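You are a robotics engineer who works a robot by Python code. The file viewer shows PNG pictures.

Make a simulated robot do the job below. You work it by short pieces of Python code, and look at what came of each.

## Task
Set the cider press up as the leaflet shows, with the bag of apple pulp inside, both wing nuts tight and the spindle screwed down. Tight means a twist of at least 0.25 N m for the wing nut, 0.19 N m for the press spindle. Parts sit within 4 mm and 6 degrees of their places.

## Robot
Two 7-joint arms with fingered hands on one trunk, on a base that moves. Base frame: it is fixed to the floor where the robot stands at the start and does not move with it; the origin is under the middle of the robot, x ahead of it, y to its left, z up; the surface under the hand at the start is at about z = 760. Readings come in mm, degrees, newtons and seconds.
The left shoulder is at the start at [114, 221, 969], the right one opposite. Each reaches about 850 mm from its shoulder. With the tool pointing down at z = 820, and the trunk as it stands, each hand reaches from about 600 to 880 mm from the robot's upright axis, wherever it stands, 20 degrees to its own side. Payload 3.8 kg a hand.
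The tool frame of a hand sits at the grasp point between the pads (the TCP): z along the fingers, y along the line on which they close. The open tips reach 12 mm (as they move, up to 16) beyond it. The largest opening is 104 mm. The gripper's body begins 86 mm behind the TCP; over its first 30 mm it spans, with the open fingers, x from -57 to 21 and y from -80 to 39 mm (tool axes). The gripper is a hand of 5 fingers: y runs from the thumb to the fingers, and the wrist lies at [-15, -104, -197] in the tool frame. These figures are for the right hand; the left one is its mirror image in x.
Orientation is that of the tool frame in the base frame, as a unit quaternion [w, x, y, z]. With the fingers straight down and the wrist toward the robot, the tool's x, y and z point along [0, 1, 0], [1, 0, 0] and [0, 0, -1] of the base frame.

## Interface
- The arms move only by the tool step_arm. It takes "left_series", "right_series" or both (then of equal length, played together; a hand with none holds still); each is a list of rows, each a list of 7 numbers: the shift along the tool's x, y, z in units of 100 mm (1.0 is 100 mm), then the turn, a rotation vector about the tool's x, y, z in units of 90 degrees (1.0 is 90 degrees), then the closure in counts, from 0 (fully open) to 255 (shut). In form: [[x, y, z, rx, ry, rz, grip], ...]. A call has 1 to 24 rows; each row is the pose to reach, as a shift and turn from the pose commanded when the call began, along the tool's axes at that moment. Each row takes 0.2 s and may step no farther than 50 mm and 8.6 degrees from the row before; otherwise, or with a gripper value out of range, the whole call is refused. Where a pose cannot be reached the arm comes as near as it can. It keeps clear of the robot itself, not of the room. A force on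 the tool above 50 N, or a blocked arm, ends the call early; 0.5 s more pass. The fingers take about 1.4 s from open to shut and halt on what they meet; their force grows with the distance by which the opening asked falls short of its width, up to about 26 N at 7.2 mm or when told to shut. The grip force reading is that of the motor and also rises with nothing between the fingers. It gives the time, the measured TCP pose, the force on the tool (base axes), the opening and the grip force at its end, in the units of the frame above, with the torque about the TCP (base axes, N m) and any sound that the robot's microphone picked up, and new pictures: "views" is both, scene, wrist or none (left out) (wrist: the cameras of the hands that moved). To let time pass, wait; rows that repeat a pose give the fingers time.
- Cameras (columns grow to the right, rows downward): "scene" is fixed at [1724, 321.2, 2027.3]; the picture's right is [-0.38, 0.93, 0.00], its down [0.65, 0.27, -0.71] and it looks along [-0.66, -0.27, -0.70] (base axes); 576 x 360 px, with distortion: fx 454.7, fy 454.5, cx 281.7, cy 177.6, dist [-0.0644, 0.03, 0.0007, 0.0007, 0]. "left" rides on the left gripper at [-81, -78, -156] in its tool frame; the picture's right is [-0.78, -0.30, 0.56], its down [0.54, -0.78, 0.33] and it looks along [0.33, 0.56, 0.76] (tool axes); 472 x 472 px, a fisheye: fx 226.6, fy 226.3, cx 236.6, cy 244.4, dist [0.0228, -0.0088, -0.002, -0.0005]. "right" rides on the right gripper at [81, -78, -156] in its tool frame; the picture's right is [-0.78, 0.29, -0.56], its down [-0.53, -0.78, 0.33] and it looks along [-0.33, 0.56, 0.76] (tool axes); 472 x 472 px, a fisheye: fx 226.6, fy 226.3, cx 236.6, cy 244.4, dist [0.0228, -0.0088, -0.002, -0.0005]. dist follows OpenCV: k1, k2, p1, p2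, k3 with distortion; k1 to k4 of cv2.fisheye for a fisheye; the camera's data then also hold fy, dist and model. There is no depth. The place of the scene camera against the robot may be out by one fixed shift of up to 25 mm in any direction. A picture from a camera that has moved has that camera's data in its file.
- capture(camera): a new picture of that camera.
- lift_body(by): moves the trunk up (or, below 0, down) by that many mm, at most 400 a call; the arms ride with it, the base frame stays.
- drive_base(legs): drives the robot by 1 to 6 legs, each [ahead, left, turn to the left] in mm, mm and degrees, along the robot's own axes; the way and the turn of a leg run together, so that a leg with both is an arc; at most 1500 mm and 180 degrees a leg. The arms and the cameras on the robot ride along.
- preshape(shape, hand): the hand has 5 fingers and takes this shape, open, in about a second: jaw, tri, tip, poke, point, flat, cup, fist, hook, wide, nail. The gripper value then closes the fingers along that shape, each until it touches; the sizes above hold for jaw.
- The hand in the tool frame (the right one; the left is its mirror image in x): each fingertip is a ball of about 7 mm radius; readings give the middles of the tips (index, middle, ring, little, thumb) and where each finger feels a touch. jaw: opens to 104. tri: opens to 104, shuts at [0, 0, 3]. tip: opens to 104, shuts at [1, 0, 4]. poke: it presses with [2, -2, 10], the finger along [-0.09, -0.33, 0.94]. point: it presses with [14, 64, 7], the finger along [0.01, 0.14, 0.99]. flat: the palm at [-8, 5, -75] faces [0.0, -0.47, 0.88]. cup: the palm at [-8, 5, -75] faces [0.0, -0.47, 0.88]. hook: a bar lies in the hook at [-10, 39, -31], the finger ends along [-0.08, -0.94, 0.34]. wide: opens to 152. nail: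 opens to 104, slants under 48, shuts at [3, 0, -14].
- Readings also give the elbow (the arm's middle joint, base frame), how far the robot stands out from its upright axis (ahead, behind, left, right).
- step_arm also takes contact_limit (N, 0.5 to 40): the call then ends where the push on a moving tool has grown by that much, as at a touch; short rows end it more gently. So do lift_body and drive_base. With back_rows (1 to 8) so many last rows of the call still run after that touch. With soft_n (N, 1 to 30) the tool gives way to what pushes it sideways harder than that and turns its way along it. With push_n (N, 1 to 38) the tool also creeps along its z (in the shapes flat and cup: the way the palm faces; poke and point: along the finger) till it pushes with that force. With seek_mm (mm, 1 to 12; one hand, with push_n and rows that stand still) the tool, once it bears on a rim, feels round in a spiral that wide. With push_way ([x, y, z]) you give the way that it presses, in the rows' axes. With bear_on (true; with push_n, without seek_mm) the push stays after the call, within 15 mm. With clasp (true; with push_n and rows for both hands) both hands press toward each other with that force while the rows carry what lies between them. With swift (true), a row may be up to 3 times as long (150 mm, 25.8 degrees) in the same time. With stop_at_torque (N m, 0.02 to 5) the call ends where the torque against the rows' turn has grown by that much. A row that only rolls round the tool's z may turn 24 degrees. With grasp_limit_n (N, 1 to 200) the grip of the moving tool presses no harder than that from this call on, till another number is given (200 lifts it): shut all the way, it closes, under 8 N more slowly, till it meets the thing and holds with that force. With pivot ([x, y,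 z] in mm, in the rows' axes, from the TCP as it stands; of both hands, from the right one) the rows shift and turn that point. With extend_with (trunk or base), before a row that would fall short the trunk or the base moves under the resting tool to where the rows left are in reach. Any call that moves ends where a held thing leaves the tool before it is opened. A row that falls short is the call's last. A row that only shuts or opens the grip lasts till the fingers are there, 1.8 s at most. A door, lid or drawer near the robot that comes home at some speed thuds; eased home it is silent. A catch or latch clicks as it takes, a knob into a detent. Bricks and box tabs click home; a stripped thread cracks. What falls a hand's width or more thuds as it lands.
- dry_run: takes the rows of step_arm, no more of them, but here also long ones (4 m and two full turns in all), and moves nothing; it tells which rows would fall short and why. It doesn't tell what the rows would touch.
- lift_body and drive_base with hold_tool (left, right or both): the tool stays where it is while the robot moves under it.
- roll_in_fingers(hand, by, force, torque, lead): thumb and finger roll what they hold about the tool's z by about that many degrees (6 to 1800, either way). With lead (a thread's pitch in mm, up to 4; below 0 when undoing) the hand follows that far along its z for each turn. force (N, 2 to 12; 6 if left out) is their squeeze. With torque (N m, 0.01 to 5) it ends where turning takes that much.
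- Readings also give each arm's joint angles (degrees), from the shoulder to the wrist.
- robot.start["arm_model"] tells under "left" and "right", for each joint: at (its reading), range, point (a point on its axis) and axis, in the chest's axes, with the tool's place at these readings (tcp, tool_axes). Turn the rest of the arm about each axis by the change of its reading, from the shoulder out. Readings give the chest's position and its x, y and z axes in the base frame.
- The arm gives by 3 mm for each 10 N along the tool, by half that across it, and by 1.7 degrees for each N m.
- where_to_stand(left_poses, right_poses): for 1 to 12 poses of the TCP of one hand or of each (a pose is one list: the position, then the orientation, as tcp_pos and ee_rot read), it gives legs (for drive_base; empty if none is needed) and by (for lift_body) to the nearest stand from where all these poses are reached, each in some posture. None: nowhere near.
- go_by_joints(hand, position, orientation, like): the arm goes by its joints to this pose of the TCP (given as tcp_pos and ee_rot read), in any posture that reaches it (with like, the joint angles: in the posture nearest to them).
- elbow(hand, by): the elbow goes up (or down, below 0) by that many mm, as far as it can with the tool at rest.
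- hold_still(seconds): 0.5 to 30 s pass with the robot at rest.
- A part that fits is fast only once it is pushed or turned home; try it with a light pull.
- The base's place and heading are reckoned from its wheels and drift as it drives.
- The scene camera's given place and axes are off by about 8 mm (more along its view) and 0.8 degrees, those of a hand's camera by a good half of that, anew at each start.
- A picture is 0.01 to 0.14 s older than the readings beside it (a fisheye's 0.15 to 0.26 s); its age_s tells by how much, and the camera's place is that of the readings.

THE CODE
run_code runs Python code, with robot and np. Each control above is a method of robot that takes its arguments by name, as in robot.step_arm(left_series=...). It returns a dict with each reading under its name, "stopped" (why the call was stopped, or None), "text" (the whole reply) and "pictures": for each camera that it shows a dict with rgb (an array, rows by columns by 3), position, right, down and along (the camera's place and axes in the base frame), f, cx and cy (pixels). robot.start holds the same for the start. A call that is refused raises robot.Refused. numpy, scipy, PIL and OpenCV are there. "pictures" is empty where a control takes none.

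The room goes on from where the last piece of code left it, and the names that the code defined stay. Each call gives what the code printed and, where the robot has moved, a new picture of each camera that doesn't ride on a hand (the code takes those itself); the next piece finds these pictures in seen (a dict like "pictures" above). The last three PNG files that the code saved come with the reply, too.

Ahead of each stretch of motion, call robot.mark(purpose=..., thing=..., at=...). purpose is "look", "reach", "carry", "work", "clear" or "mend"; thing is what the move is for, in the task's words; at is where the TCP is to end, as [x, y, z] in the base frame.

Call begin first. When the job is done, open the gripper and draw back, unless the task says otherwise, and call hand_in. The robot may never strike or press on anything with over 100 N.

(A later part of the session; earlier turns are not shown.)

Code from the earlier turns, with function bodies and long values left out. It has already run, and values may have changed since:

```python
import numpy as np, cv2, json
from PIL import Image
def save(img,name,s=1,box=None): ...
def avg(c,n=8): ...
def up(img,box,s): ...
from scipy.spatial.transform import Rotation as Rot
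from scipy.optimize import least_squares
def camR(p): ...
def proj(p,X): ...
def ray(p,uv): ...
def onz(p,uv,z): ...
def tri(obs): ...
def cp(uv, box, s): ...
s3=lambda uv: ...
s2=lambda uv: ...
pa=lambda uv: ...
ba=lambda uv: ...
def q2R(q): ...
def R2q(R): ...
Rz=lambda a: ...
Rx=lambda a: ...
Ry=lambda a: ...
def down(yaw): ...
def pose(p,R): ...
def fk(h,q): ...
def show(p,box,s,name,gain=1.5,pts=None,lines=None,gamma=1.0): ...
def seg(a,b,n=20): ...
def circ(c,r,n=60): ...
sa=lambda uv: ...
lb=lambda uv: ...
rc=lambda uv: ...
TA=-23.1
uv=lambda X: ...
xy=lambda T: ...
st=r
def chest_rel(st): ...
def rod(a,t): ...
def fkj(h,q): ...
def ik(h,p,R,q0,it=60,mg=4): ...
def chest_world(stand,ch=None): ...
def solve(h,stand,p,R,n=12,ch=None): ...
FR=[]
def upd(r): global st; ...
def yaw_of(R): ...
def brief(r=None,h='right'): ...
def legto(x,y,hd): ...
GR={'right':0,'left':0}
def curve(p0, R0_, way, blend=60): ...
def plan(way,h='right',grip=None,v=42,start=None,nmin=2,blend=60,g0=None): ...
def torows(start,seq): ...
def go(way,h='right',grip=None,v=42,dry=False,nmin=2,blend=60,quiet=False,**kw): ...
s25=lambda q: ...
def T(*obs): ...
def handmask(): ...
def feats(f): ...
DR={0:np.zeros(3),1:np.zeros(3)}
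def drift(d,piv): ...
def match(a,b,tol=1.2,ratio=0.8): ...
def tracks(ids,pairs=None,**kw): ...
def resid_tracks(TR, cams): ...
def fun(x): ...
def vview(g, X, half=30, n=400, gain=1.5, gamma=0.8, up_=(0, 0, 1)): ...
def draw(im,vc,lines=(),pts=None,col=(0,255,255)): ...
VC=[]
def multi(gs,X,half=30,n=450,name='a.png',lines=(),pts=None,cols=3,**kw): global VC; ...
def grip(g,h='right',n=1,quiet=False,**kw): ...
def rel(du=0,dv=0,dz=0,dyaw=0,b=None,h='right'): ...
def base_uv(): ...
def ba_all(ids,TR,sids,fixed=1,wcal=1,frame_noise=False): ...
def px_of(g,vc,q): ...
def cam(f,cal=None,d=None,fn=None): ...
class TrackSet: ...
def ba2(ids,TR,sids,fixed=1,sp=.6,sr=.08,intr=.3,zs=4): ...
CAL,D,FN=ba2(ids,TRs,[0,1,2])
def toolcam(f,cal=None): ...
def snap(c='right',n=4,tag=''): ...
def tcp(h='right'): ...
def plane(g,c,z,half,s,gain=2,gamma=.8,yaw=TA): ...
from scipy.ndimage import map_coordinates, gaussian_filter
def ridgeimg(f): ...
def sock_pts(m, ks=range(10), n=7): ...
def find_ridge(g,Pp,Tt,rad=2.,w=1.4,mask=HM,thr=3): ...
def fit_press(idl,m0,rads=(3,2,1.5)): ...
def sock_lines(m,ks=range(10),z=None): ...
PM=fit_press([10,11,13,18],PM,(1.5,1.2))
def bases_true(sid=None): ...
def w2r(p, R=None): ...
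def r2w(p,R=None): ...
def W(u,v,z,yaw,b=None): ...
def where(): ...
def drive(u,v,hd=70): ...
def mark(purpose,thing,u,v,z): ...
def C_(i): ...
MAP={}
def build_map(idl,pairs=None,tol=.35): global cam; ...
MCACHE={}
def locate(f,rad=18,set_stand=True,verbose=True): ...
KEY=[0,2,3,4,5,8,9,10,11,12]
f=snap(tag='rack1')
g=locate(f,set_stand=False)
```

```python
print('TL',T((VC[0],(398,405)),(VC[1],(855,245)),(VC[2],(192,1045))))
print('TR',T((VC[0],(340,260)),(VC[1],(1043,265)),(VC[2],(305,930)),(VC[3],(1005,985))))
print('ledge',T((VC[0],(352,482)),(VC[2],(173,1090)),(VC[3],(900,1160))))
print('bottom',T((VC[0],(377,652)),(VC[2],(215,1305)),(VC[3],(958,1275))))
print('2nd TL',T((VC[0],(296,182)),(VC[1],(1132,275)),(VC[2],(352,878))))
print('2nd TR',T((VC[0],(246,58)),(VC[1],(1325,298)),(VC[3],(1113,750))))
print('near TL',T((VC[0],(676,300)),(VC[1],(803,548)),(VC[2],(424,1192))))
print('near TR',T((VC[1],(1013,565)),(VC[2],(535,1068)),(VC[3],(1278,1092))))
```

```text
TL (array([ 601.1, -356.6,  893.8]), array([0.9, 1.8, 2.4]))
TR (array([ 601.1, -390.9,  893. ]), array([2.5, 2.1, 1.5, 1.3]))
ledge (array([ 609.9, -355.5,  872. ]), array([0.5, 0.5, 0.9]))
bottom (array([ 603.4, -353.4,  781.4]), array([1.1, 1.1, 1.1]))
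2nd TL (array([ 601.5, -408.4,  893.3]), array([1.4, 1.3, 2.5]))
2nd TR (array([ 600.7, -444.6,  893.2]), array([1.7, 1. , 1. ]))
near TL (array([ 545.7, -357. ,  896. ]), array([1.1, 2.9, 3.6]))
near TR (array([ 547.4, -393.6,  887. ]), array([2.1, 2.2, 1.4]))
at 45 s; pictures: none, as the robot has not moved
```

```python
def stave_lines(c,yaw=0,R=None,L=125,w=18):
    # c: middle of the top edge; stave axes: x outward, z up
    R=Rz(yaw+TA) if R is None else R
    prof=np.array([(-2,0),(2,0),(4,-4),(4,-22),(8,-22),(8,-L),(-4,-L),(-4,-4),(-2,0)],float)
    Ls=[]
    for s in(-w,w): Ls.append(np.vstack([seg([a[0],s,a[1]],[b[0],s,b[1]],4) for a,b in zip(prof[:-1],prof[1:])]))
    for i in (0,1,4,5,6): Ls.append(seg([prof[i,0],-w,prof[i,1]],[prof[i,0],w,prof[i,1]],4))
    return [l@R.T+c for l in Ls]
go([W(600,-479,925,0),W(600,-479,885,0)],dry=True)
go([W(600,-479,925,0)],v=30)
f=snap(tag='stave1 hover'); g=locate(f,set_stand=False); print(where())
Ls=sum([stave_lines(xy([601,v,893])) for v in(-426.5,-479)],[])
multi([C_(20),g],xy([600,-465,870]),60,700,'a.png',gain=2.8,lines=Ls)
multi([C_(20),g],xy([600,-465,870]),60,700,'b.png',gain=2.8)
```

```text
4 rows: every row is in reach
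right fingertips at the last pose, as now bent (base frame): [[401.0, -678.0, 882.0], [394.0, -693.0, 882.0], [357.0, -695.0, 941.0], [351.0, -705.0, 948.0], [348.0, -664.0, 883.0]]
t 45.8 stop None | uv [ 605.9 -472.3  925.3] yaw 0.7 zaxis [ 0. -0. -1.] F [0.3, -0.4, 0.0] T [-0.05, 0.02, -0.01] open 38.8 gf 0.0
   q [65.4, 140.3, -96.6, 117.6, 56.4, -35.9, 73.3] elbow [ 279. -658. 1298.] base [-216.0, -310.1, 46.7] chestz 1201.2
   >> right joints allow a turn about the tool's z of: [130.0, -20.0]
frame 21 inl 58 near 1 med 0.53 drift [-8.63 -3.93 -0.51] fn [ 0.67  0.03  0.91 -0.01 -0.14  0.11]
[ 599.07 -478.99  924.91    0.07]
at 46 s; pictures: scene, a.png, b.png
```

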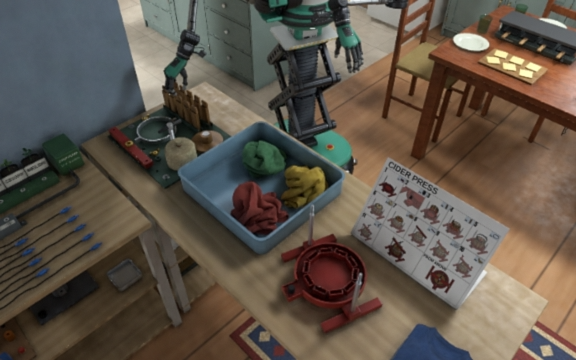

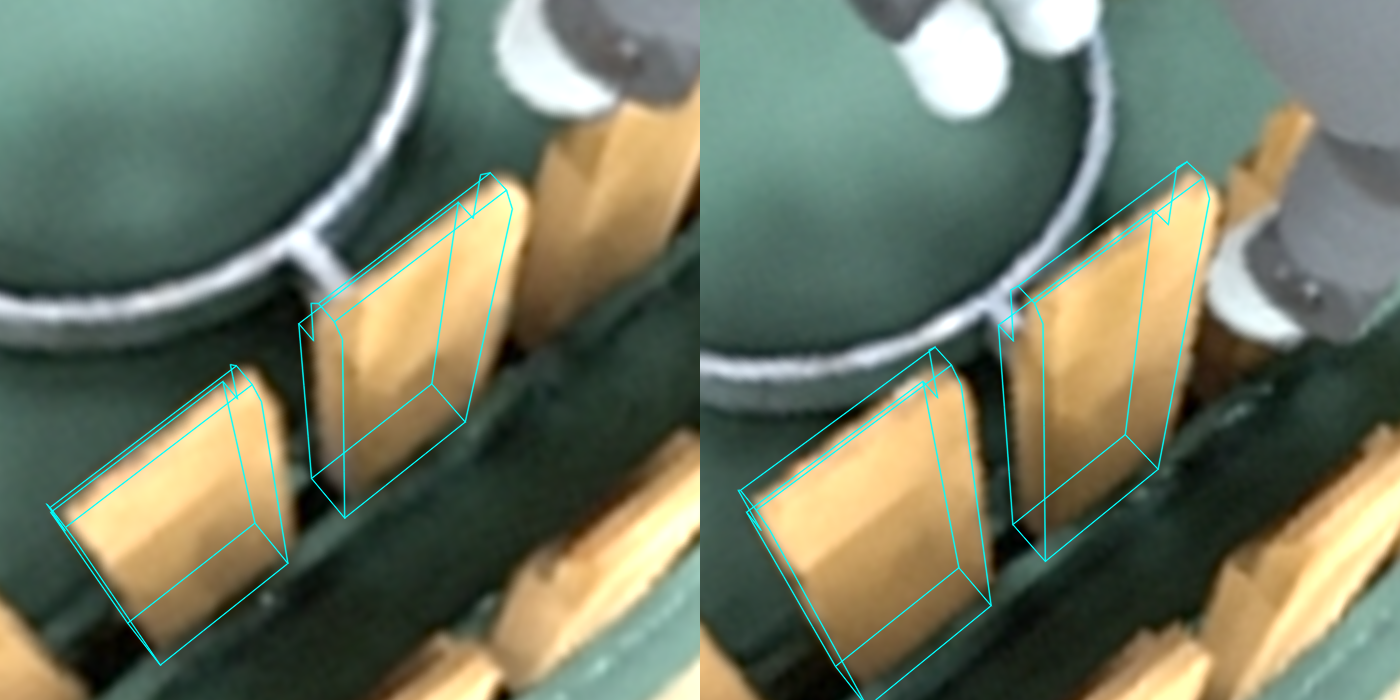

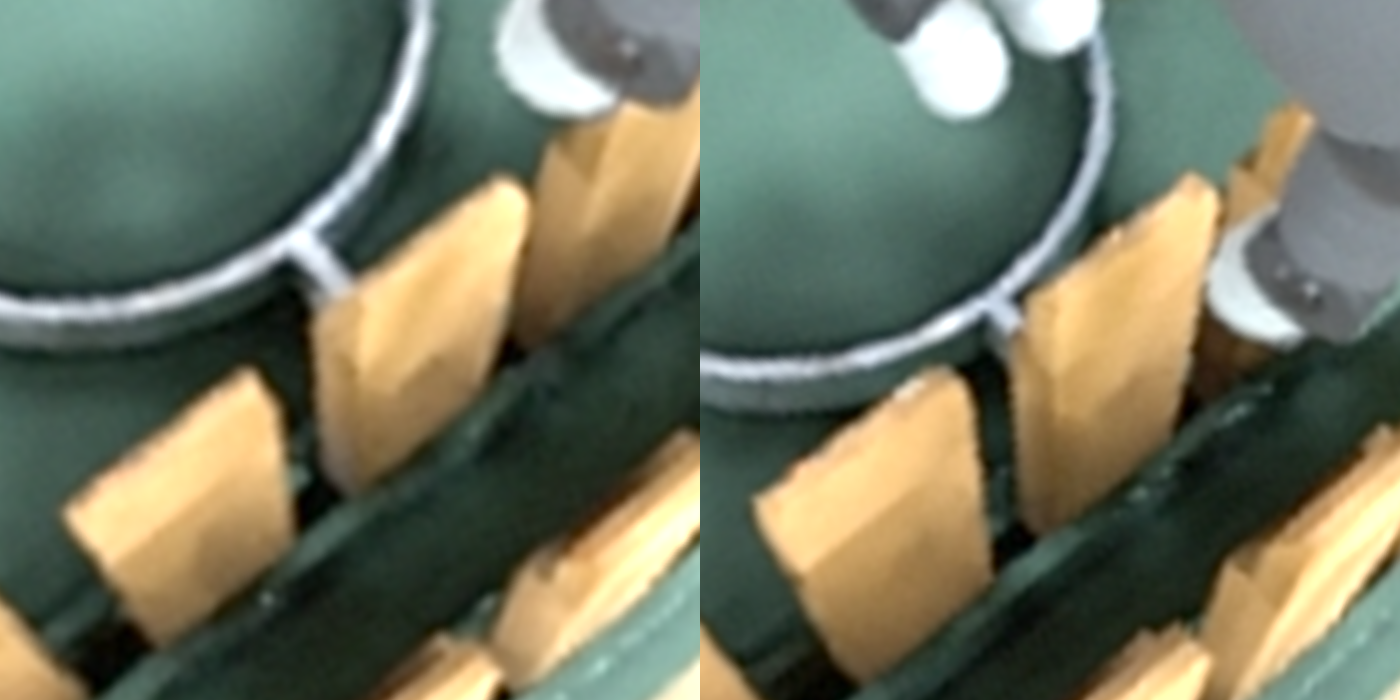

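```python
from scipy.spatial import ConvexHull
from matplotlib.path import Path as MPath
```

```text
Traceback (most recent call last):
  File "code40", line 3, in <module>
    from matplotlib.path import Path as MPath
ModuleNotFoundError: No module named 'matplotlib'
at 46 s; pictures: none, as the robot has not moved
```

```python
from scipy.spatial import ConvexHull
from scipy.ndimage import spline_filter
SD=np.array([18,12,8,22,2,4,125.])  # half width, body thickness, top thickness, shoulder depth, chamfer in, chamfer down, length
def prism(prof,w):
    n=len(prof); V=np.array([[x,s*w,z] for s in(-1,1) for x,z in prof],float)
    F=[list(range(n)),list(range(2*n-1,n-1,-1))]+[[i,i+n,(i+1)%n+n,(i+1)%n] for i in range(n)]
    return V,F
def stave_geo(d):
    w,tb,tt,hs,ci,cd,L=d; a=-tt/2
    return [prism([(a,-hs),(a+tb,-hs),(a+tb,-L),(a,-L)],w),prism([(a+ci,0),(-a-ci,0),(-a,-cd),(-a,-hs),(a,-hs),(a,-cd)],w)]
def sil_samples(g,geo,R,c,step=3.):
    # silhouette samples of a union of convex pieces: (piece, v0, v1, t)
    out=[]; hulls=[]
    for V,F in geo: hulls.append(cv2.convexHull(proj(g,np.vstack([V]+[(V[a]+V[b])/2 for f in F for a,b in zip(f,f[1:]+f[:1])])@R.T+c).astype(np.float32)))
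    eye=R.T@(g['position']-c)
    for k,(V,F) in enumerate(geo):
        cen=V.mean(0); E={}
        for f in F:
            n=np.cross(V[f[1]]-V[f[0]],V[f[2]]-V[f[1]]); n*=np.sign(n@(V[f].mean(0)-cen)); fr=n@(eye-V[f[0]])>0
            for a,b in zip(f,f[1:]+f[:1]): E.setdefault((min(a,b),max(a,b)),[]).append(fr)
        for (a,b),fr in E.items():
            if fr[0]==fr[1]: continue
            q=proj(g,V[[a,b]]@R.T+c); l=np.linalg.norm(q[1]-q[0]); n=int(l/1.5)
            for t in (np.arange(n)+.5)/max(n,1):
                if min(t,1-t)*l<1.2: continue
                X=(V[a]*(1-t)+V[b]*t)@R.T+c; p=proj(g,[X,X+R@(V[b]-V[a])*.01,cen@R.T+c]); tt=p[1]-p[0]; nn=np.array([-tt[1],tt[0]]); nn/=np.linalg.norm(nn)
                if nn@(p[0]-p[2])<0: nn=-nn
                o=p[0]+nn*1.5
                if any(cv2.pointPolygonTest(h,(float(o[0]),float(o[1])),True)>-.5 for j,h in enumerate(hulls) if j!=k): continue
                out.append((k,a,b,t,nn))
    return out
def sil_pts(geo,S,R,c): return np.array([geo[k][0][a]*(1-t)+geo[k][0][b]*t for k,a,b,t,_ in S])@R.T+c
def spl(f):
    if 'spl' not in f: f['spl']=[spline_filter(gaussian_filter(f['f32'][...,k].astype(float),.4),3) for k in range(3)]
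    return f['spl']
def samp_rgb(f,X): return np.stack([map_coordinates(s,[X[...,1],X[...,0]],order=3,prefilter=False,mode='nearest') for s in spl(f)],-1)
def iswood(c): 
    r,g_,b=c[...,0]+1,c[...,1],c[...,2]; return (g_/r>.56)&(g_/r<.84)&(b/r<.58)&(r>14)
def find_edge(f,q,nn,rad=2.,inside=iswood,outside=None,thr=8):
    s=np.arange(-rad-2,rad+2.01,.1); t=np.c_[nn[:,1],-nn[:,0]]
    X=q[:,None,:]+nn[:,None,:]*s[None,:,None]; I=sum(samp_rgb(f,X+d*t[:,None,:]) for d in(-.6,0,.6))/3
    G=np.linalg.norm(I[:,10:]-I[:,:-10],axis=2); G=np.pad(G,((0,0),(5,5)))
    n=len(s); j=np.arange(20,n-20); ins=inside(I[:,j-15]); outs=(~inside(I[:,j+18])) if outside is None else outside(I[:,j+18])
    pk=(G[:,j]>=G[:,j-1])&(G[:,j]>=G[:,j+1]); sc=np.where(ins&outs&pk,G[:,j],0); b=sc.argmax(1)
    return q+nn*s[j][b][:,None],(sc.max(1)>thr)&(q.min(1)>5)&(q.max(1)<466)
def rotv(v): return Rot.from_rotvec(v,degrees=True).as_matrix()
def fit_rack(gs,cs,d0,dsig,rads=(3,2,1.2),zmin=790,yaw0=0,zsig=10):
    n=len(cs); x0=np.r_[d0,0,0,np.concatenate([[c[0],c[1],0,0] for c in cs])]; z0=cs[0][2]; x=x0.copy()
    sig=np.r_[dsig,zsig,2,[8,8,1,.5]*n]
    def unp(x): return [(Rz(TA+yaw0+x[8])@rotv([x[12+4*k],x[11+4*k],0]),np.r_[x[9+4*k:11+4*k],z0+x[7]]) for k in range(n)]
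    for rad in rads:
        obs=[]; geo=stave_geo(x[:7])
        for g in gs:
            for k,(R,c) in enumerate(unp(x)):
                S=sil_samples(g,geo,R,c)
                if not S: continue
                X=sil_pts(geo,S,R,c); nn=np.array([s[4] for s in S]); q,ok=find_edge(FR[g['i']],proj(g,X),nn,rad); ok&=X[:,2]>zmin
                obs.append((g,k,[s for s,o in zip(S,ok) if o],q[ok],nn[ok]))
        obs=[o for o in obs if len(o[2])]
        def fun(x):
            geo=stave_geo(x[:7]); Pk=unp(x)
            r=np.concatenate([((proj(g,sil_pts(geo,S,*Pk[k]))-q)*nn).sum(1) for g,k,S,q,nn in obs])/.35
            return np.r_[np.sign(r)*np.sqrt(2*np.log1p(r*r/2)),(x-x0)/sig]
        sol=least_squares(fun,x,x_scale=np.minimum(sig,1),max_nfev=15); x=sol.x
    print('dims',x[:7],'z',z0+x[7],'yaw',x[8],'n',len(sol.fun)-len(x),'med',np.median(np.abs(sol.fun))*.35)
    for k in range(n): print(uv([*x[9+4*k:11+4*k],0])[:2],x[11+4*k:13+4*k])
    return x[:7],unp(x),obs
def geo_lines(geo,R,c):
    return [np.vstack([seg(V[a],V[b],4) for a,b in zip(f,f[1:]+f[:1])])@R.T+c for V,F in geo for f in F]
cs=[xy([600,v,891]) for v in(-375,-428,-481)]+[xy([546,v,891]) for v in(-375,-428)]
d,PS,obs=fit_rack([C_(19),C_(20),C_(21)],cs,SD,[1,1,1,2,1,2,.01])
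multi([C_(19),C_(20),C_(21)],xy([590,-425,870]),90,600,'a.png',gain=2.8,lines=sum([geo_lines(stave_geo(d),R,c) for R,c in PS],[]))
```

```text
dims [ 18.29  10.89   6.04  23.91   1.98   3.85 125.  ] z 890.7575069423051 yaw -0.14689713472295743 n 411 med 0.22586843722151528
[ 599.43 -373.97] [-1.28  0.77]
[ 600.33 -427.72] [1.18 0.33]
[ 600.23 -481.25] [0.59 0.44]
[ 545.08 -374.89] [-1.29  0.52]
[ 545.63 -429.6 ] [-0.04 -0.49]
at 46 s; pictures: a.png
```

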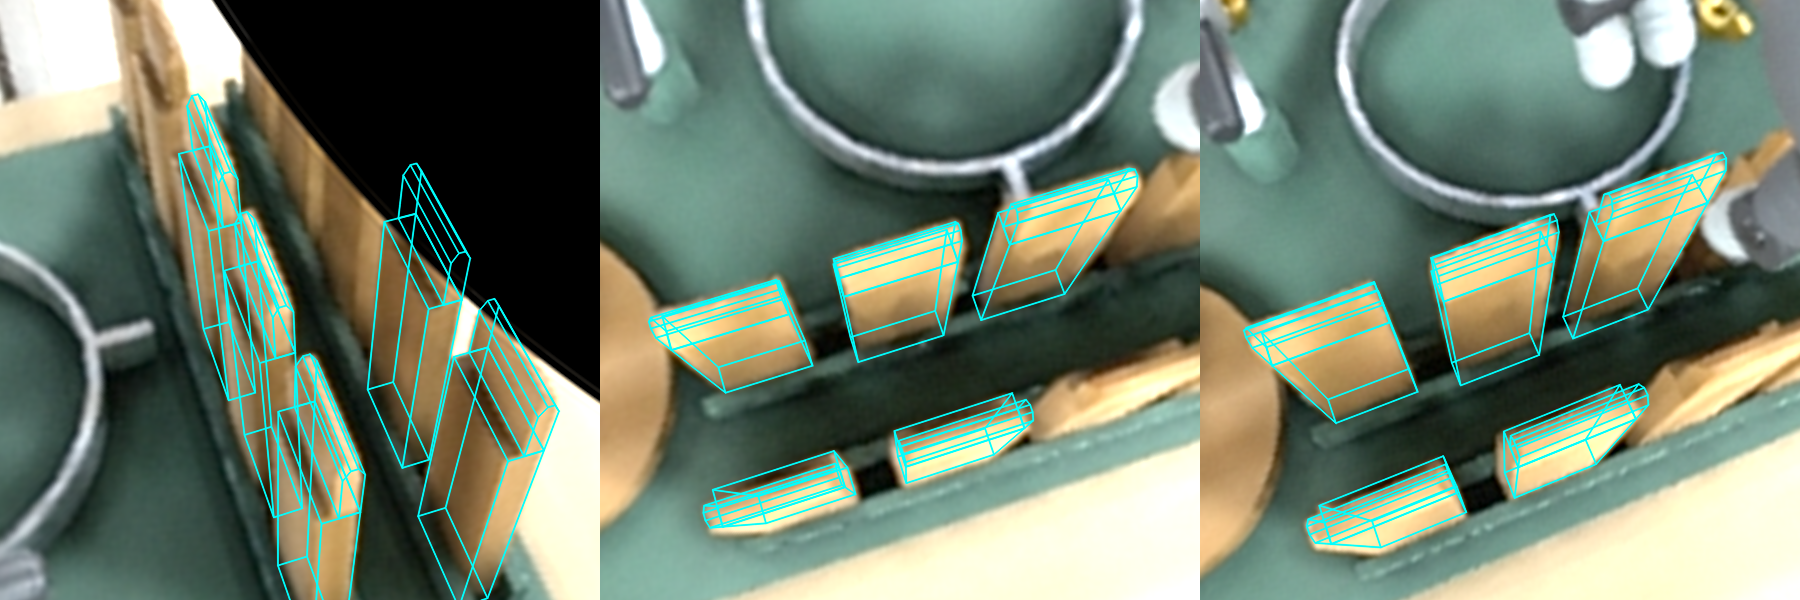

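```python
SD=d.copy()
go([W(600.2,-481.3,882.5,0)],v=18,grip=185)
f=snap(tag='stave1 open'); print(where(),st['right_fingertips'])
grip(255,grasp_limit_n=16)
f=snap(tag='stave1 held'); print(where())
multi([cam(FR[-2]),cam(f)],xy([600,-481,865]),50,700,'a.png',gain=2.8,lines=geo_lines(stave_geo(SD),*PS[2]))
```

```text
t 47.1 stop None | uv [ 609.6 -475.6  883.4] yaw 0.3 zaxis [ 0.  0. -1.] F [0.3, 0.5, 1.0] T [0.02, 0.0, -0.02] open 28.9 gf 0.1
   q [70.3, 136.5, -104.1, 115.0, 48.0, -35.3, 78.6] elbow [ 288. -659. 1270.] base [-216.0, -310.0, 46.7] chestz 1199.1
   >> right joints allow a turn about the tool's z of: [130.0, -20.0]
[ 599.99 -482.46  883.43   -0.33] [[8.4, 21.6, 4.3], [-9.2, 21.9, 4.6], [-24.9, -7.3, -54.7], [-36.3, -8.0, -61.8], [-0.1, -18.7, 1.8]]
t 48.6 stop None | uv [ 609.7 -475.7  883.4] yaw 0.3 zaxis [ 0. -0. -1.] F [0.1, -0.3, 0.2] T [0.06, -0.03, 0.0] open 2.6 gf 16.1
   q [70.3, 136.6, -104.0, 115.0, 47.9, -35.3, 78.6] elbow [ 288. -659. 1270.] base [-216.0, -310.0, 46.7] chestz 1199.1
   >> right_touch: [[9.0, 0.9, 5.4], [-8.7, 1.2, 2.9], -, -, [1.1, -5.9, 1.4]]
   >> right joints allow a turn about the tool's z of: [130.0, -20.0]
   tips [8.5, 5.5, 4.4] [-9.2, 6.6, 2.8] [0.8, -10.5, 2.8]
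[ 600.11 -482.65  883.39   -0.36]
at 49 s; pictures: scene, a.png
```

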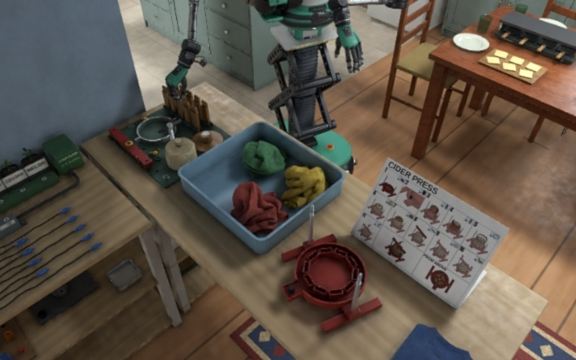

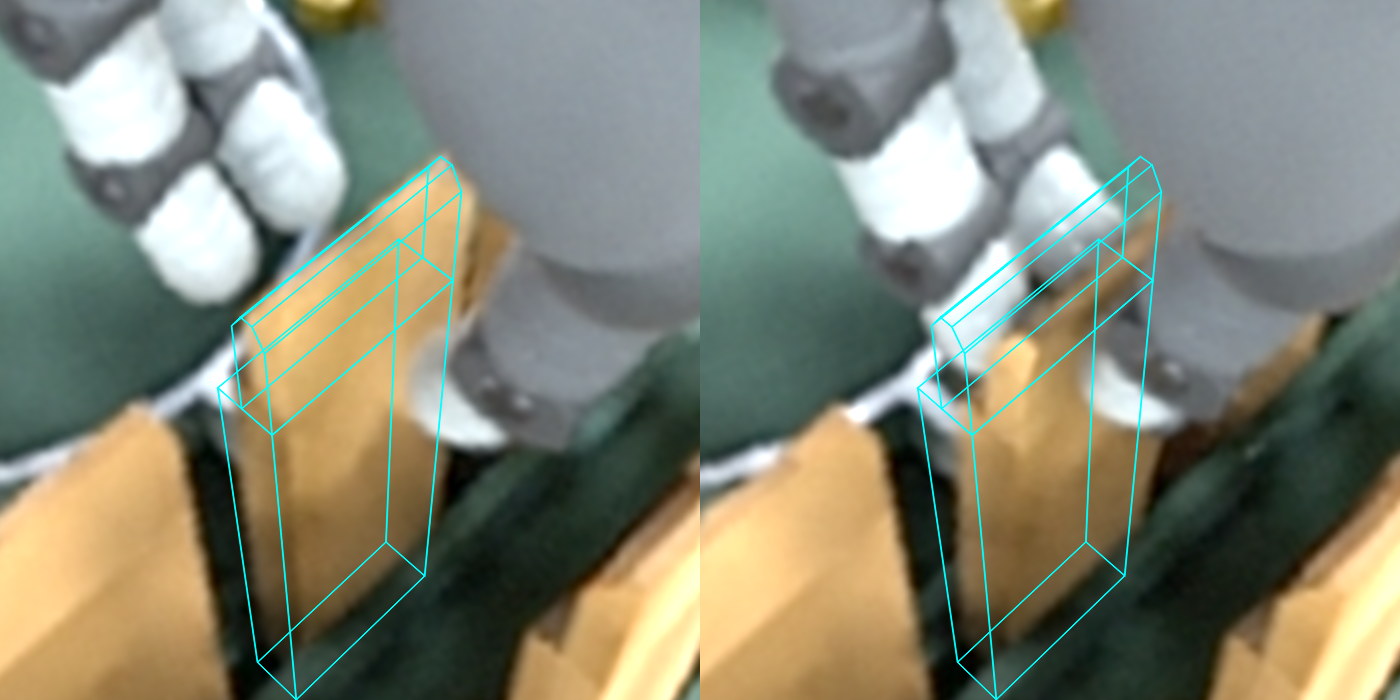

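```python
def fit_pose(g,geo,R0_,c0,sig,rads=(4,2.5,1.5),sel=None,piv=(0,0,0),inside=iswood,outside=None,verbose=True):
    # x: shift (in the part's axes) and turn about piv
    x=np.zeros(6); piv=np.array(piv,float); sig=np.array(sig,float)
    def unp(x):
        R=R0_@rotv(x[3:]); return R,c0+R0_@(x[:3]+piv)-R@piv
    for rad in rads:
        R,c=unp(x); S=sil_samples(g,geo,R,c); X=sil_pts(geo,S,R,c); nn=np.array([s[4] for s in S]); q0=proj(g,X)
        q,ok=find_edge(FR[g['i']],q0,nn,rad,inside=inside,outside=outside)
        if sel is not None: ok&=sel(X,(X-c)@R,q0)
        S=[s for s,o in zip(S,ok) if o]; q=q[ok]; nn=nn[ok]
        def fun(x):
            r=((proj(g,sil_pts(geo,S,*unp(x)))-q)*nn).sum(1)/max(.35,rad/4)
            return np.r_[np.sign(r)*np.sqrt(2*np.log1p(r*r/2)),x/sig]
        sol=least_squares(fun,x,x_scale=np.minimum(sig,1)); x=sol.x
    if verbose: print('fit',x,'n',len(S),'med',round(float(np.median(np.abs(sol.fun[:-6]))*.35),2))
    return (*unp(x),q)
geo=stave_geo(SD); R0_=Rz(TA); c0=xy([599.5,-482.5,891])
Ra,ca,qa=fit_pose(cam(FR[22]),geo,R0_,c0,[3,3,1,.2,.2,.3],sel=lambda X,L,q:X[:,2]>790); print(uv(ca))
Rb,cb,qb=fit_pose(cam(FR[23]),geo,R0_@Ry(-4),ca+xy([-8,0,0]),[3,3,.3,1,3,1],sel=lambda X,L,q:X[:,2]>790); print(uv(cb))
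multi([cam(FR[22]),cam(FR[23])],xy([600,-481,865]),50,700,'a.png',gain=2.8,lines=geo_lines(geo,Rb,cb))
multi([cam(FR[22]),cam(FR[23])],xy([600,-481,865]),50,700,'b.png',gain=2.8,lines=geo_lines(geo,Ra,ca))
g=cam(FR[23]); tp,tR=r2w(g['tp'],g['tR']); print('in tool',tR.T@(cb+Rb@[0,0,-11]-tp))
multi([g],tp,40,700,'c.png',gain=2.2,pts=np.array(st['right_fingertips'])[[0,1,4]]@tR.T+tp)
```

```text
fit [-0.46  0.05  1.56  0.08  0.06 -0.11] n 50 med 0.19
[ 599.04 -482.45  892.56]
fit [-0.79  0.83  0.02 -0.49 -0.66 -1.09] n 45 med 0.14
[ 590.26 -481.62  892.53]
in tool [ 0.88 -8.96  1.82]
at 49 s; pictures: a.png, b.png, c.png
```

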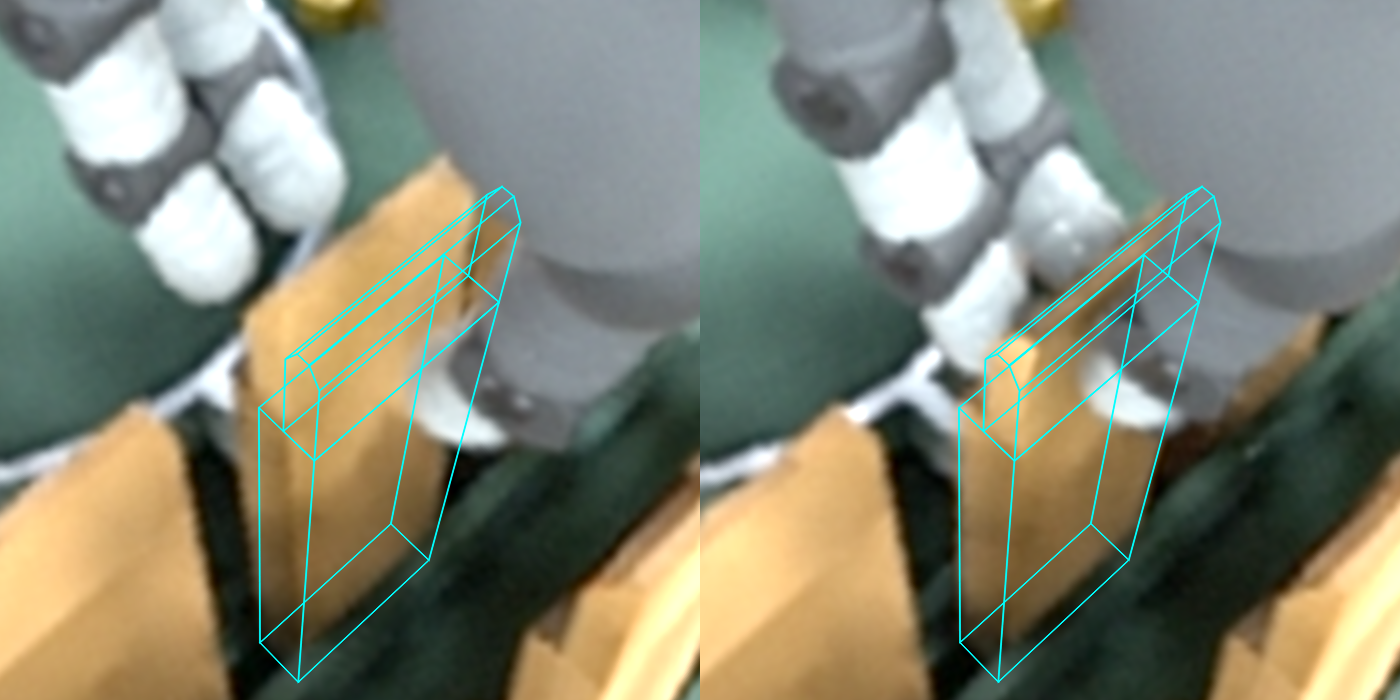

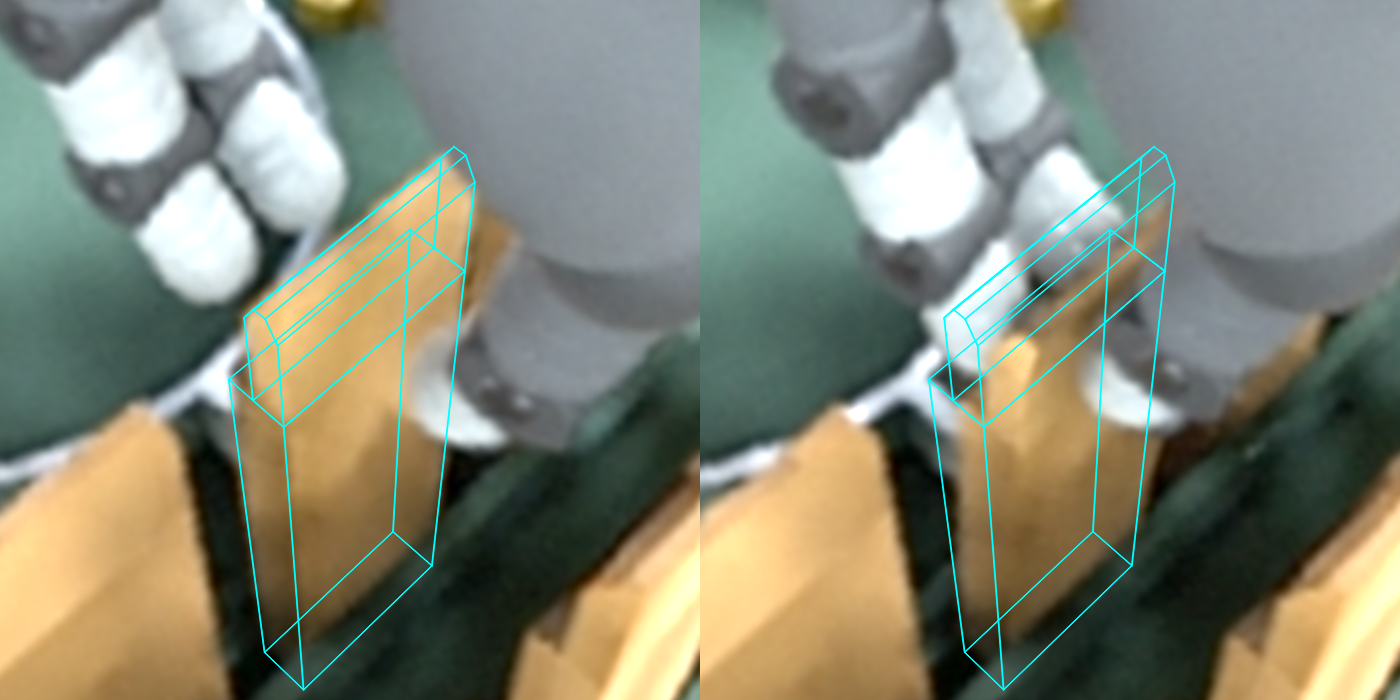

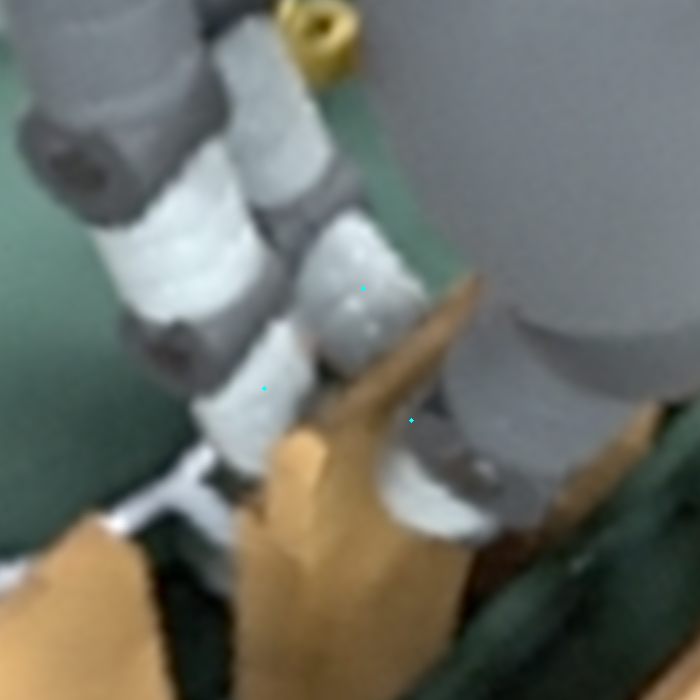

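```python
mark('carry','stave',766,600,930)
go([rel(8.5,-.8,0,b=2),rel(8.5,-.8,35)],v=8)
f=snap(tag='stave1 lifted'); print(where())
g=cam(f); tp,tR=r2w(f['tp'],f['tR'])
Rb,cb,qb=fit_pose(g,geo,R0_,tp+tR@[.9,-9.5,-9.2],[2,2,.3,2,3,2]); print(tR.T@(cb-tp))
multi([g],tp-[0,0,45],50,900,'a.png',gain=2.8,lines=geo_lines(geo,Rb,cb))
```

```text
t 50.3 stop None | uv [ 616.4 -478.3  919.3] yaw 0.3 zaxis [ 0. -0. -1.] F [-0.2, 0.0, -1.1] T [0.0, 0.0, -0.01] open 0.9 gf 16.4
   q [66.0, 138.9, -97.4, 115.0, 57.0, -35.3, 72.4] elbow [ 284. -655. 1289.] base [-216.0, -310.0, 46.7] chestz 1199.1
   >> right_touch: [[7.8, 0.7, 3.1], [-9.1, 1.1, 2.8], -, -, [0.4, -5.9, 3.3]]
   >> right joints allow a turn about the tool's z of: [140.0, -10.0]
[ 608.36 -483.21  919.22   -0.3 ]
fit [ 2.59 -0.58  0.08 -2.37  0.78  0.29] n 57 med 0.21
[ 0.34 -6.91 -9.28]
at 50 s; pictures: scene, a.png
```

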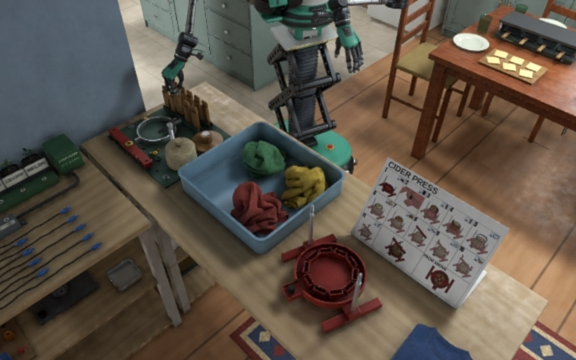

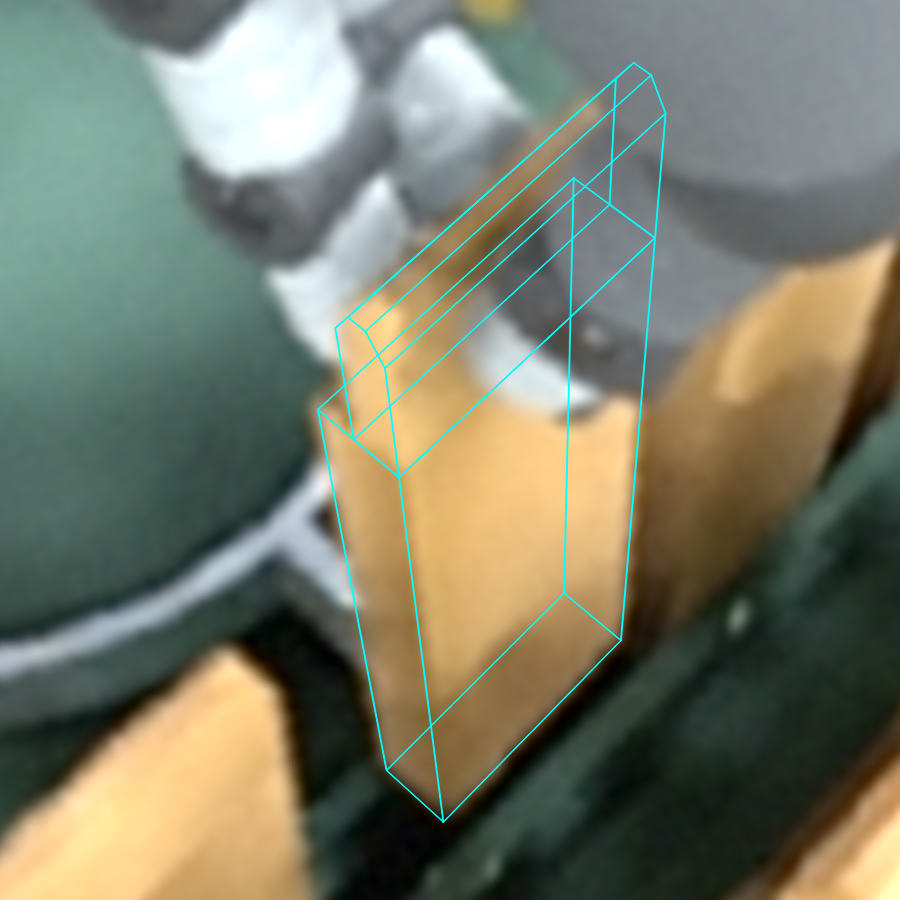

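```python
go([W(608,-483,1010,0),W(660,-465,1060,20)],blend=30)
f=snap(tag='stave1 up'); locate(f,set_stand=False)
drive(30,400)
f=snap(tag='press arrive'); g=locate(f); show(g,(0,0,472,472),2.5,'a.png',1.6,gamma=.85,lines=sock_lines(PM))
```

```text
t 51.9 stop None | uv [ 668.8 -458.3 1059.4] yaw 21.0 zaxis [-0.    0.01 -1.  ] F [1.0, -0.2, -0.3] T [0.01, 0.01, 0.01] open 0.9 gf 16.1
   q [67.9, 139.2, -77.1, 99.5, 101.3, -45.1, 13.9] elbow [ 281. -653. 1299.] base [-216.0, -310.1, 46.7] chestz 1200.6
   >> right_touch: [[7.7, 1.1, 3.6], [-8.3, 1.4, 3.2], -, -, [-0.1, -5.6, 3.7]]
   >> right joints allow a turn about the tool's z of: [170.0, -100.0]
frame 25 inl 203 near 3 med 0.51 drift [-8.63 -3.93 -0.51] fn [ 1.61 -0.11  0.6  -0.04  0.02 -0.59]
t 58.1 stop None | uv [ 784.   346.1 1063.4] yaw 22.5 zaxis [-0.01  0.   -1.  ] F [-0.7, -1.1, 1.0] T [-0.01, 0.0, 0.02] open 0.7 gf 16.1
   q [67.6, 139.3, -77.0, 99.6, 101.0, -45.2, 14.2] elbow [ 403.  139. 1297.] base [199.2, 360.8, 48.3] chestz 1205.8
   >> right_touch: [[8.1, 1.2, 4.5], [-9.0, 0.6, 4.2], -, -, [-0.3, -6.4, 2.8]]
base [ 41.67 410.03  71.4 ] sid 4
frame 26 inl 178 near 7 med 0.44 drift [-17.2  -17.66  -0.87] fn [-0.01 -0.01 -0.25 -0.02  0.05 -0.  ]
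at 58 s; pictures: scene, a.png
```

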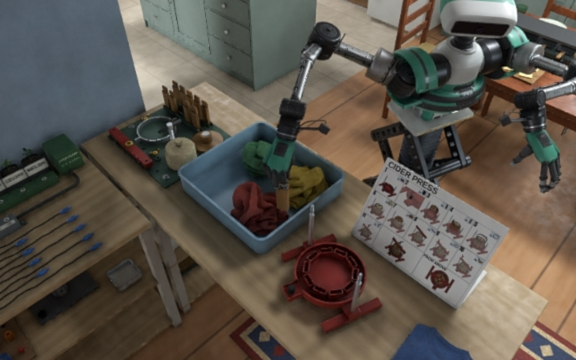

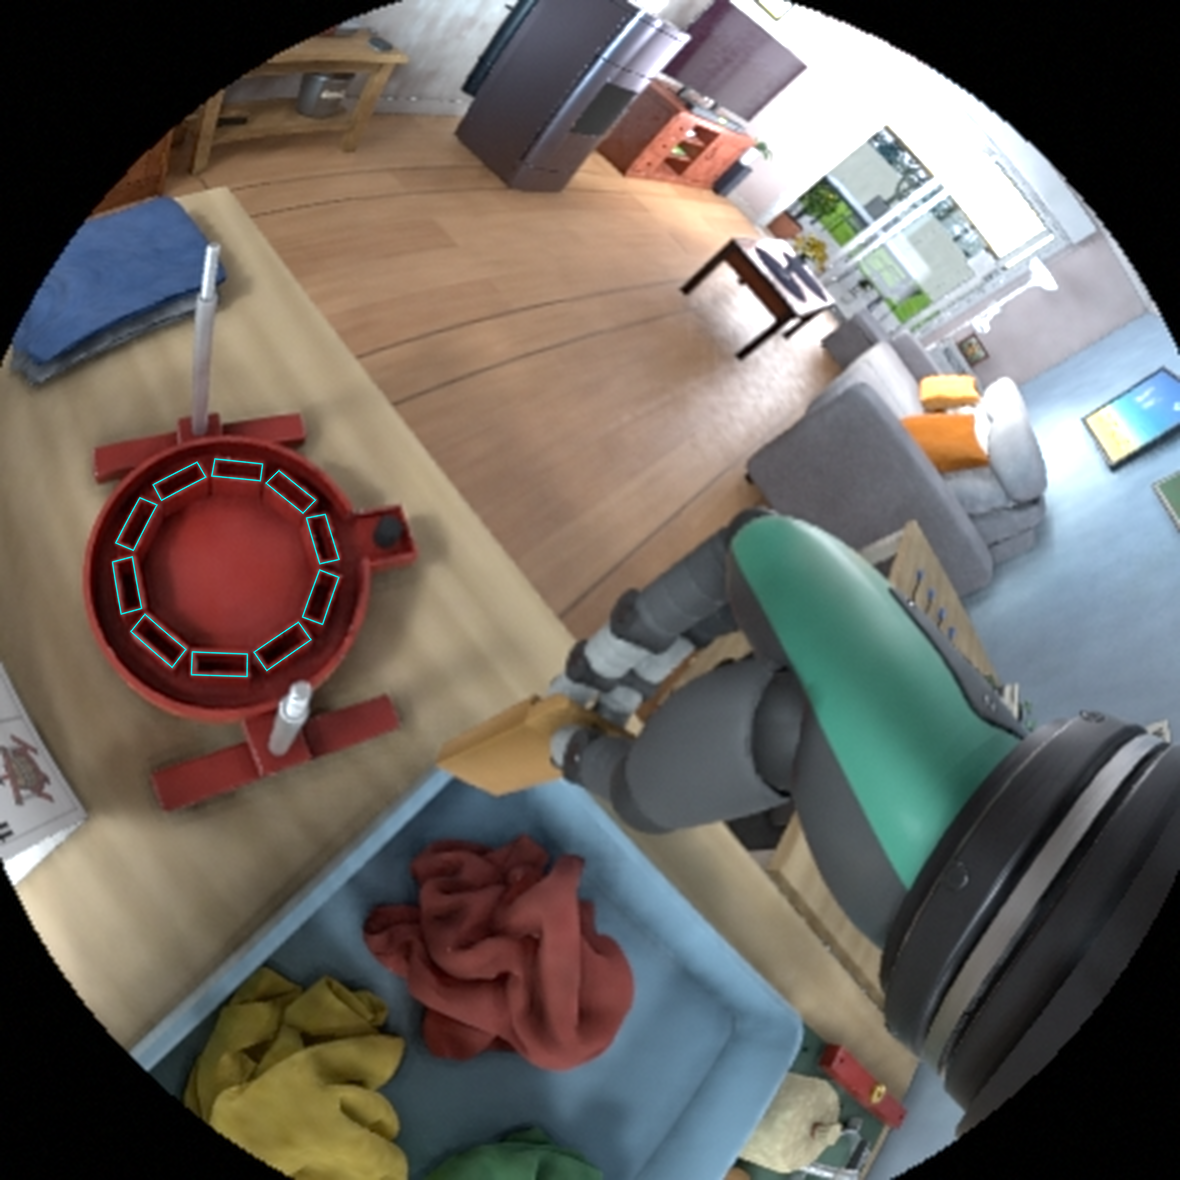

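```python
def sock(k):
    R=Rz(PM[2]+36*k); return np.array([PM[0],PM[1],PM[3]])+R@[PM[4],0,0],R
print([uv(sock(k)[0]).round(1) for k in (3,)])
go([W(785,430,1055,42),W(772,560,1020,80),W(766,598,990,89),W(766,598,910,89)],dry=True)
go([W(785,430,1055,45),W(780,490,1040,60)])
f=snap(tag='s1 mid'); locate(f,set_stand=False)
go([W(766,592,1000,89)])
f=snap(tag='s1 hover',n=6); g=locate(f,set_stand=False); show(g,(0,0,472,472),2.5,'a.png',1.6,gamma=.85,lines=sock_lines(PM))
```

```text
[array([766.2, 601.7, 816. ])]
12 rows: every row is in reach
right fingertips at the last pose, as now bent (base frame): [[947.0, 277.0, 904.0], [963.0, 271.0, 905.0], [974.0, 256.0, 974.0], [984.0, 249.0, 979.0], [948.0, 259.0, 906.0]]
t 60.7 stop None | uv [ 786.6  512.6 1039.2] yaw 60.6 zaxis [ 0.  0. -1.] F [0.8, -0.5, 0.0] T [0.0, 0.01, 0.01] open 0.4 gf 16.4
   q [73.9, 114.8, -73.5, 86.8, 111.2, -52.1, -20.6] elbow [ 493.  203. 1241.] base [199.1, 360.7, 48.3] chestz 1206.2
   >> right_touch: [[6.9, 1.2, 4.0], [-9.1, 0.9, 4.5], -, -, [0.2, -5.8, 2.9]]
   >> right joints allow a turn about the tool's z of: [120.0, -80.0]
frame 27 inl 70 near 4 med 0.53 drift [-17.2  -17.66  -0.87] fn [-0.81  1.37  0.08  0.07 -0.01 -0.13]
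t 62.4 stop None | uv [768.3 614.7 997.5] yaw 89.9 zaxis [ 0. -0. -1.] F [-0.7, 0.7, 0.6] T [0.0, -0.01, -0.03] open 0.7 gf 15.9
   q [76.0, 94.4, -73.8, 70.3, 119.6, -61.7, -50.0] elbow [ 541.  289. 1203.] base [199.1, 360.7, 48.3] chestz 1206.2
   >> right_touch: [[7.0, 1.1, 3.7], [-9.0, 1.2, 3.7], -, -, [0.5, -6.5, 2.5]]
   >> right joints allow a turn about the tool's z of: [190.0, -40.0]
frame 28 inl 13 near 0 med 0.73 drift [-17.2  -17.66  -0.87] fn [-0.42  0.83 -0.05  0.07  0.04 -0.  ]
at 62 s; pictures: scene, a.png
```

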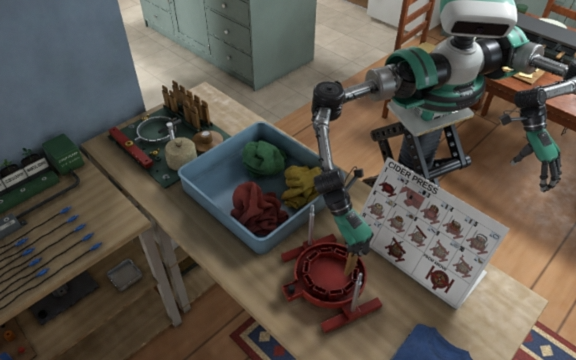

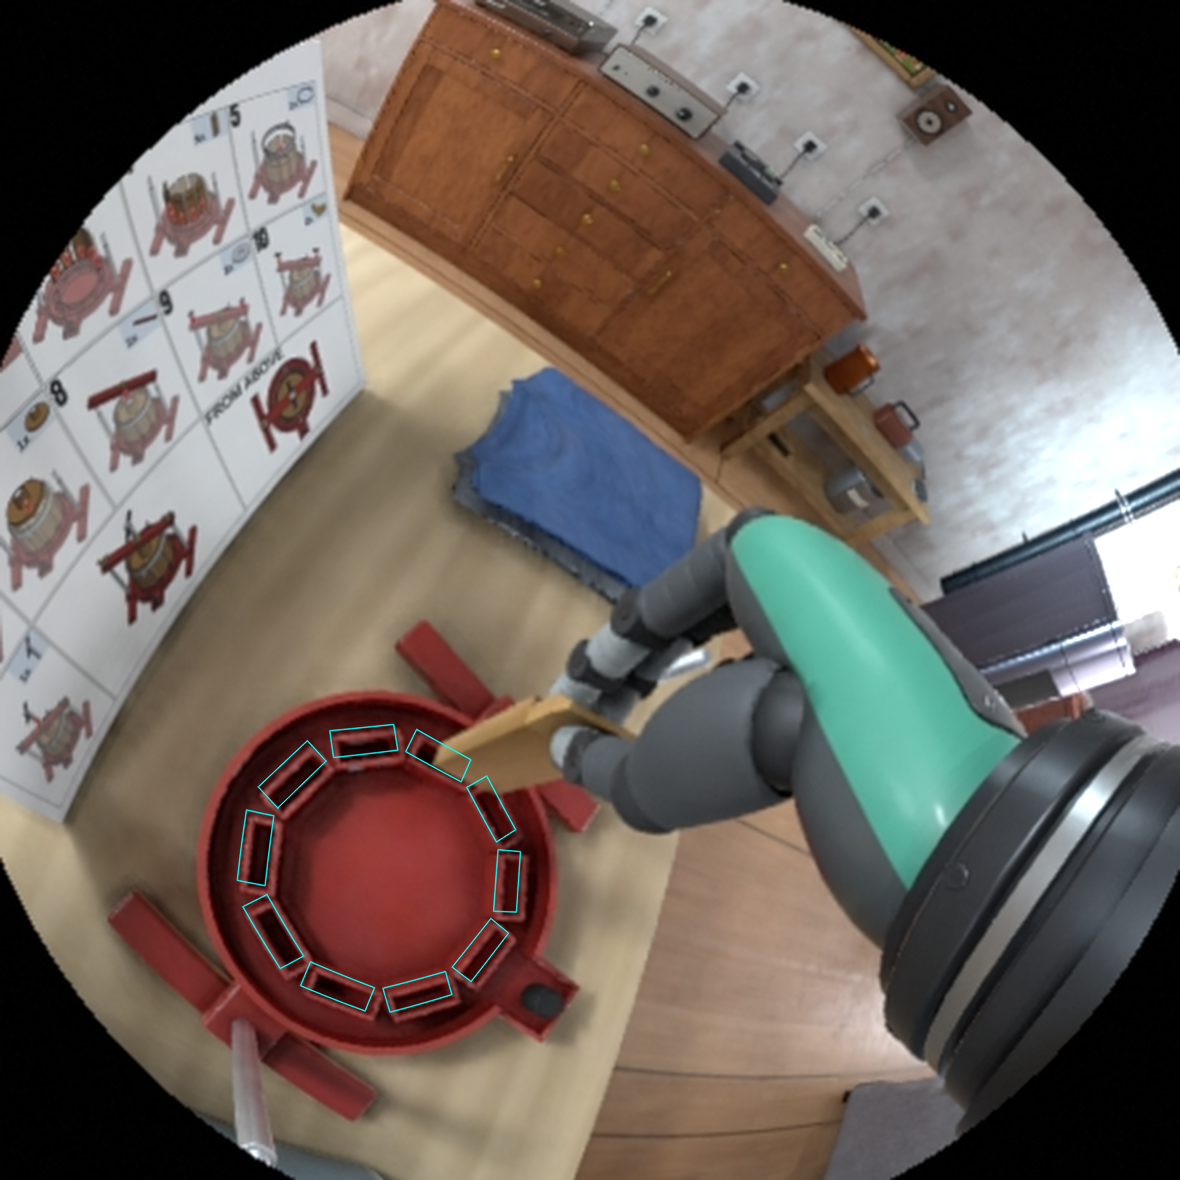

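```python
g=C_(28)
bl=onz(g,s25((66,822)),762); br=onz(g,s25((366,388)),762); e=(br-bl)/np.linalg.norm(br-bl)
dd=ray(g,s25((321,39)))[0]; tr=g['position']+dd*((br-g['position'])@e)/(dd@e); print(uv(bl),uv(br),uv(tr),np.linalg.norm(br-bl),np.linalg.norm(tr-br))
def leaf(g,s=3.6,sh=np.zeros(3)):
    Wd=np.linalg.norm(br-bl); Hh=np.linalg.norm(tr-br); e2=(tr-br)/Hh
    jj,ii=np.meshgrid(np.arange(int(Wd*s)),np.arange(int(Hh*s))); P_=bl+sh+jj.ravel()[:,None]/s*e+(Hh-ii.ravel()[:,None]/s)*e2
    m=proj(g,P_).astype(np.float32).reshape(*jj.shape,2); im=cv2.remap(g['f32'],m[...,0],m[...,1],cv2.INTER_LANCZOS4)
    return np.clip(255*(np.clip(im,0,255)/255*1.7)**.8,0,255).astype(np.uint8)
Image.fromarray(leaf(g)).save('a.png'); Image.fromarray(leaf(C_(27))).save('b.png')
```

```text
[574.34 446.97 762.  ] [572.49 863.1  762.  ] [ 423.57  862.44 1026.44] 416.13325132480975 303.495128975112
at 62 s; pictures: a.png, b.png
```

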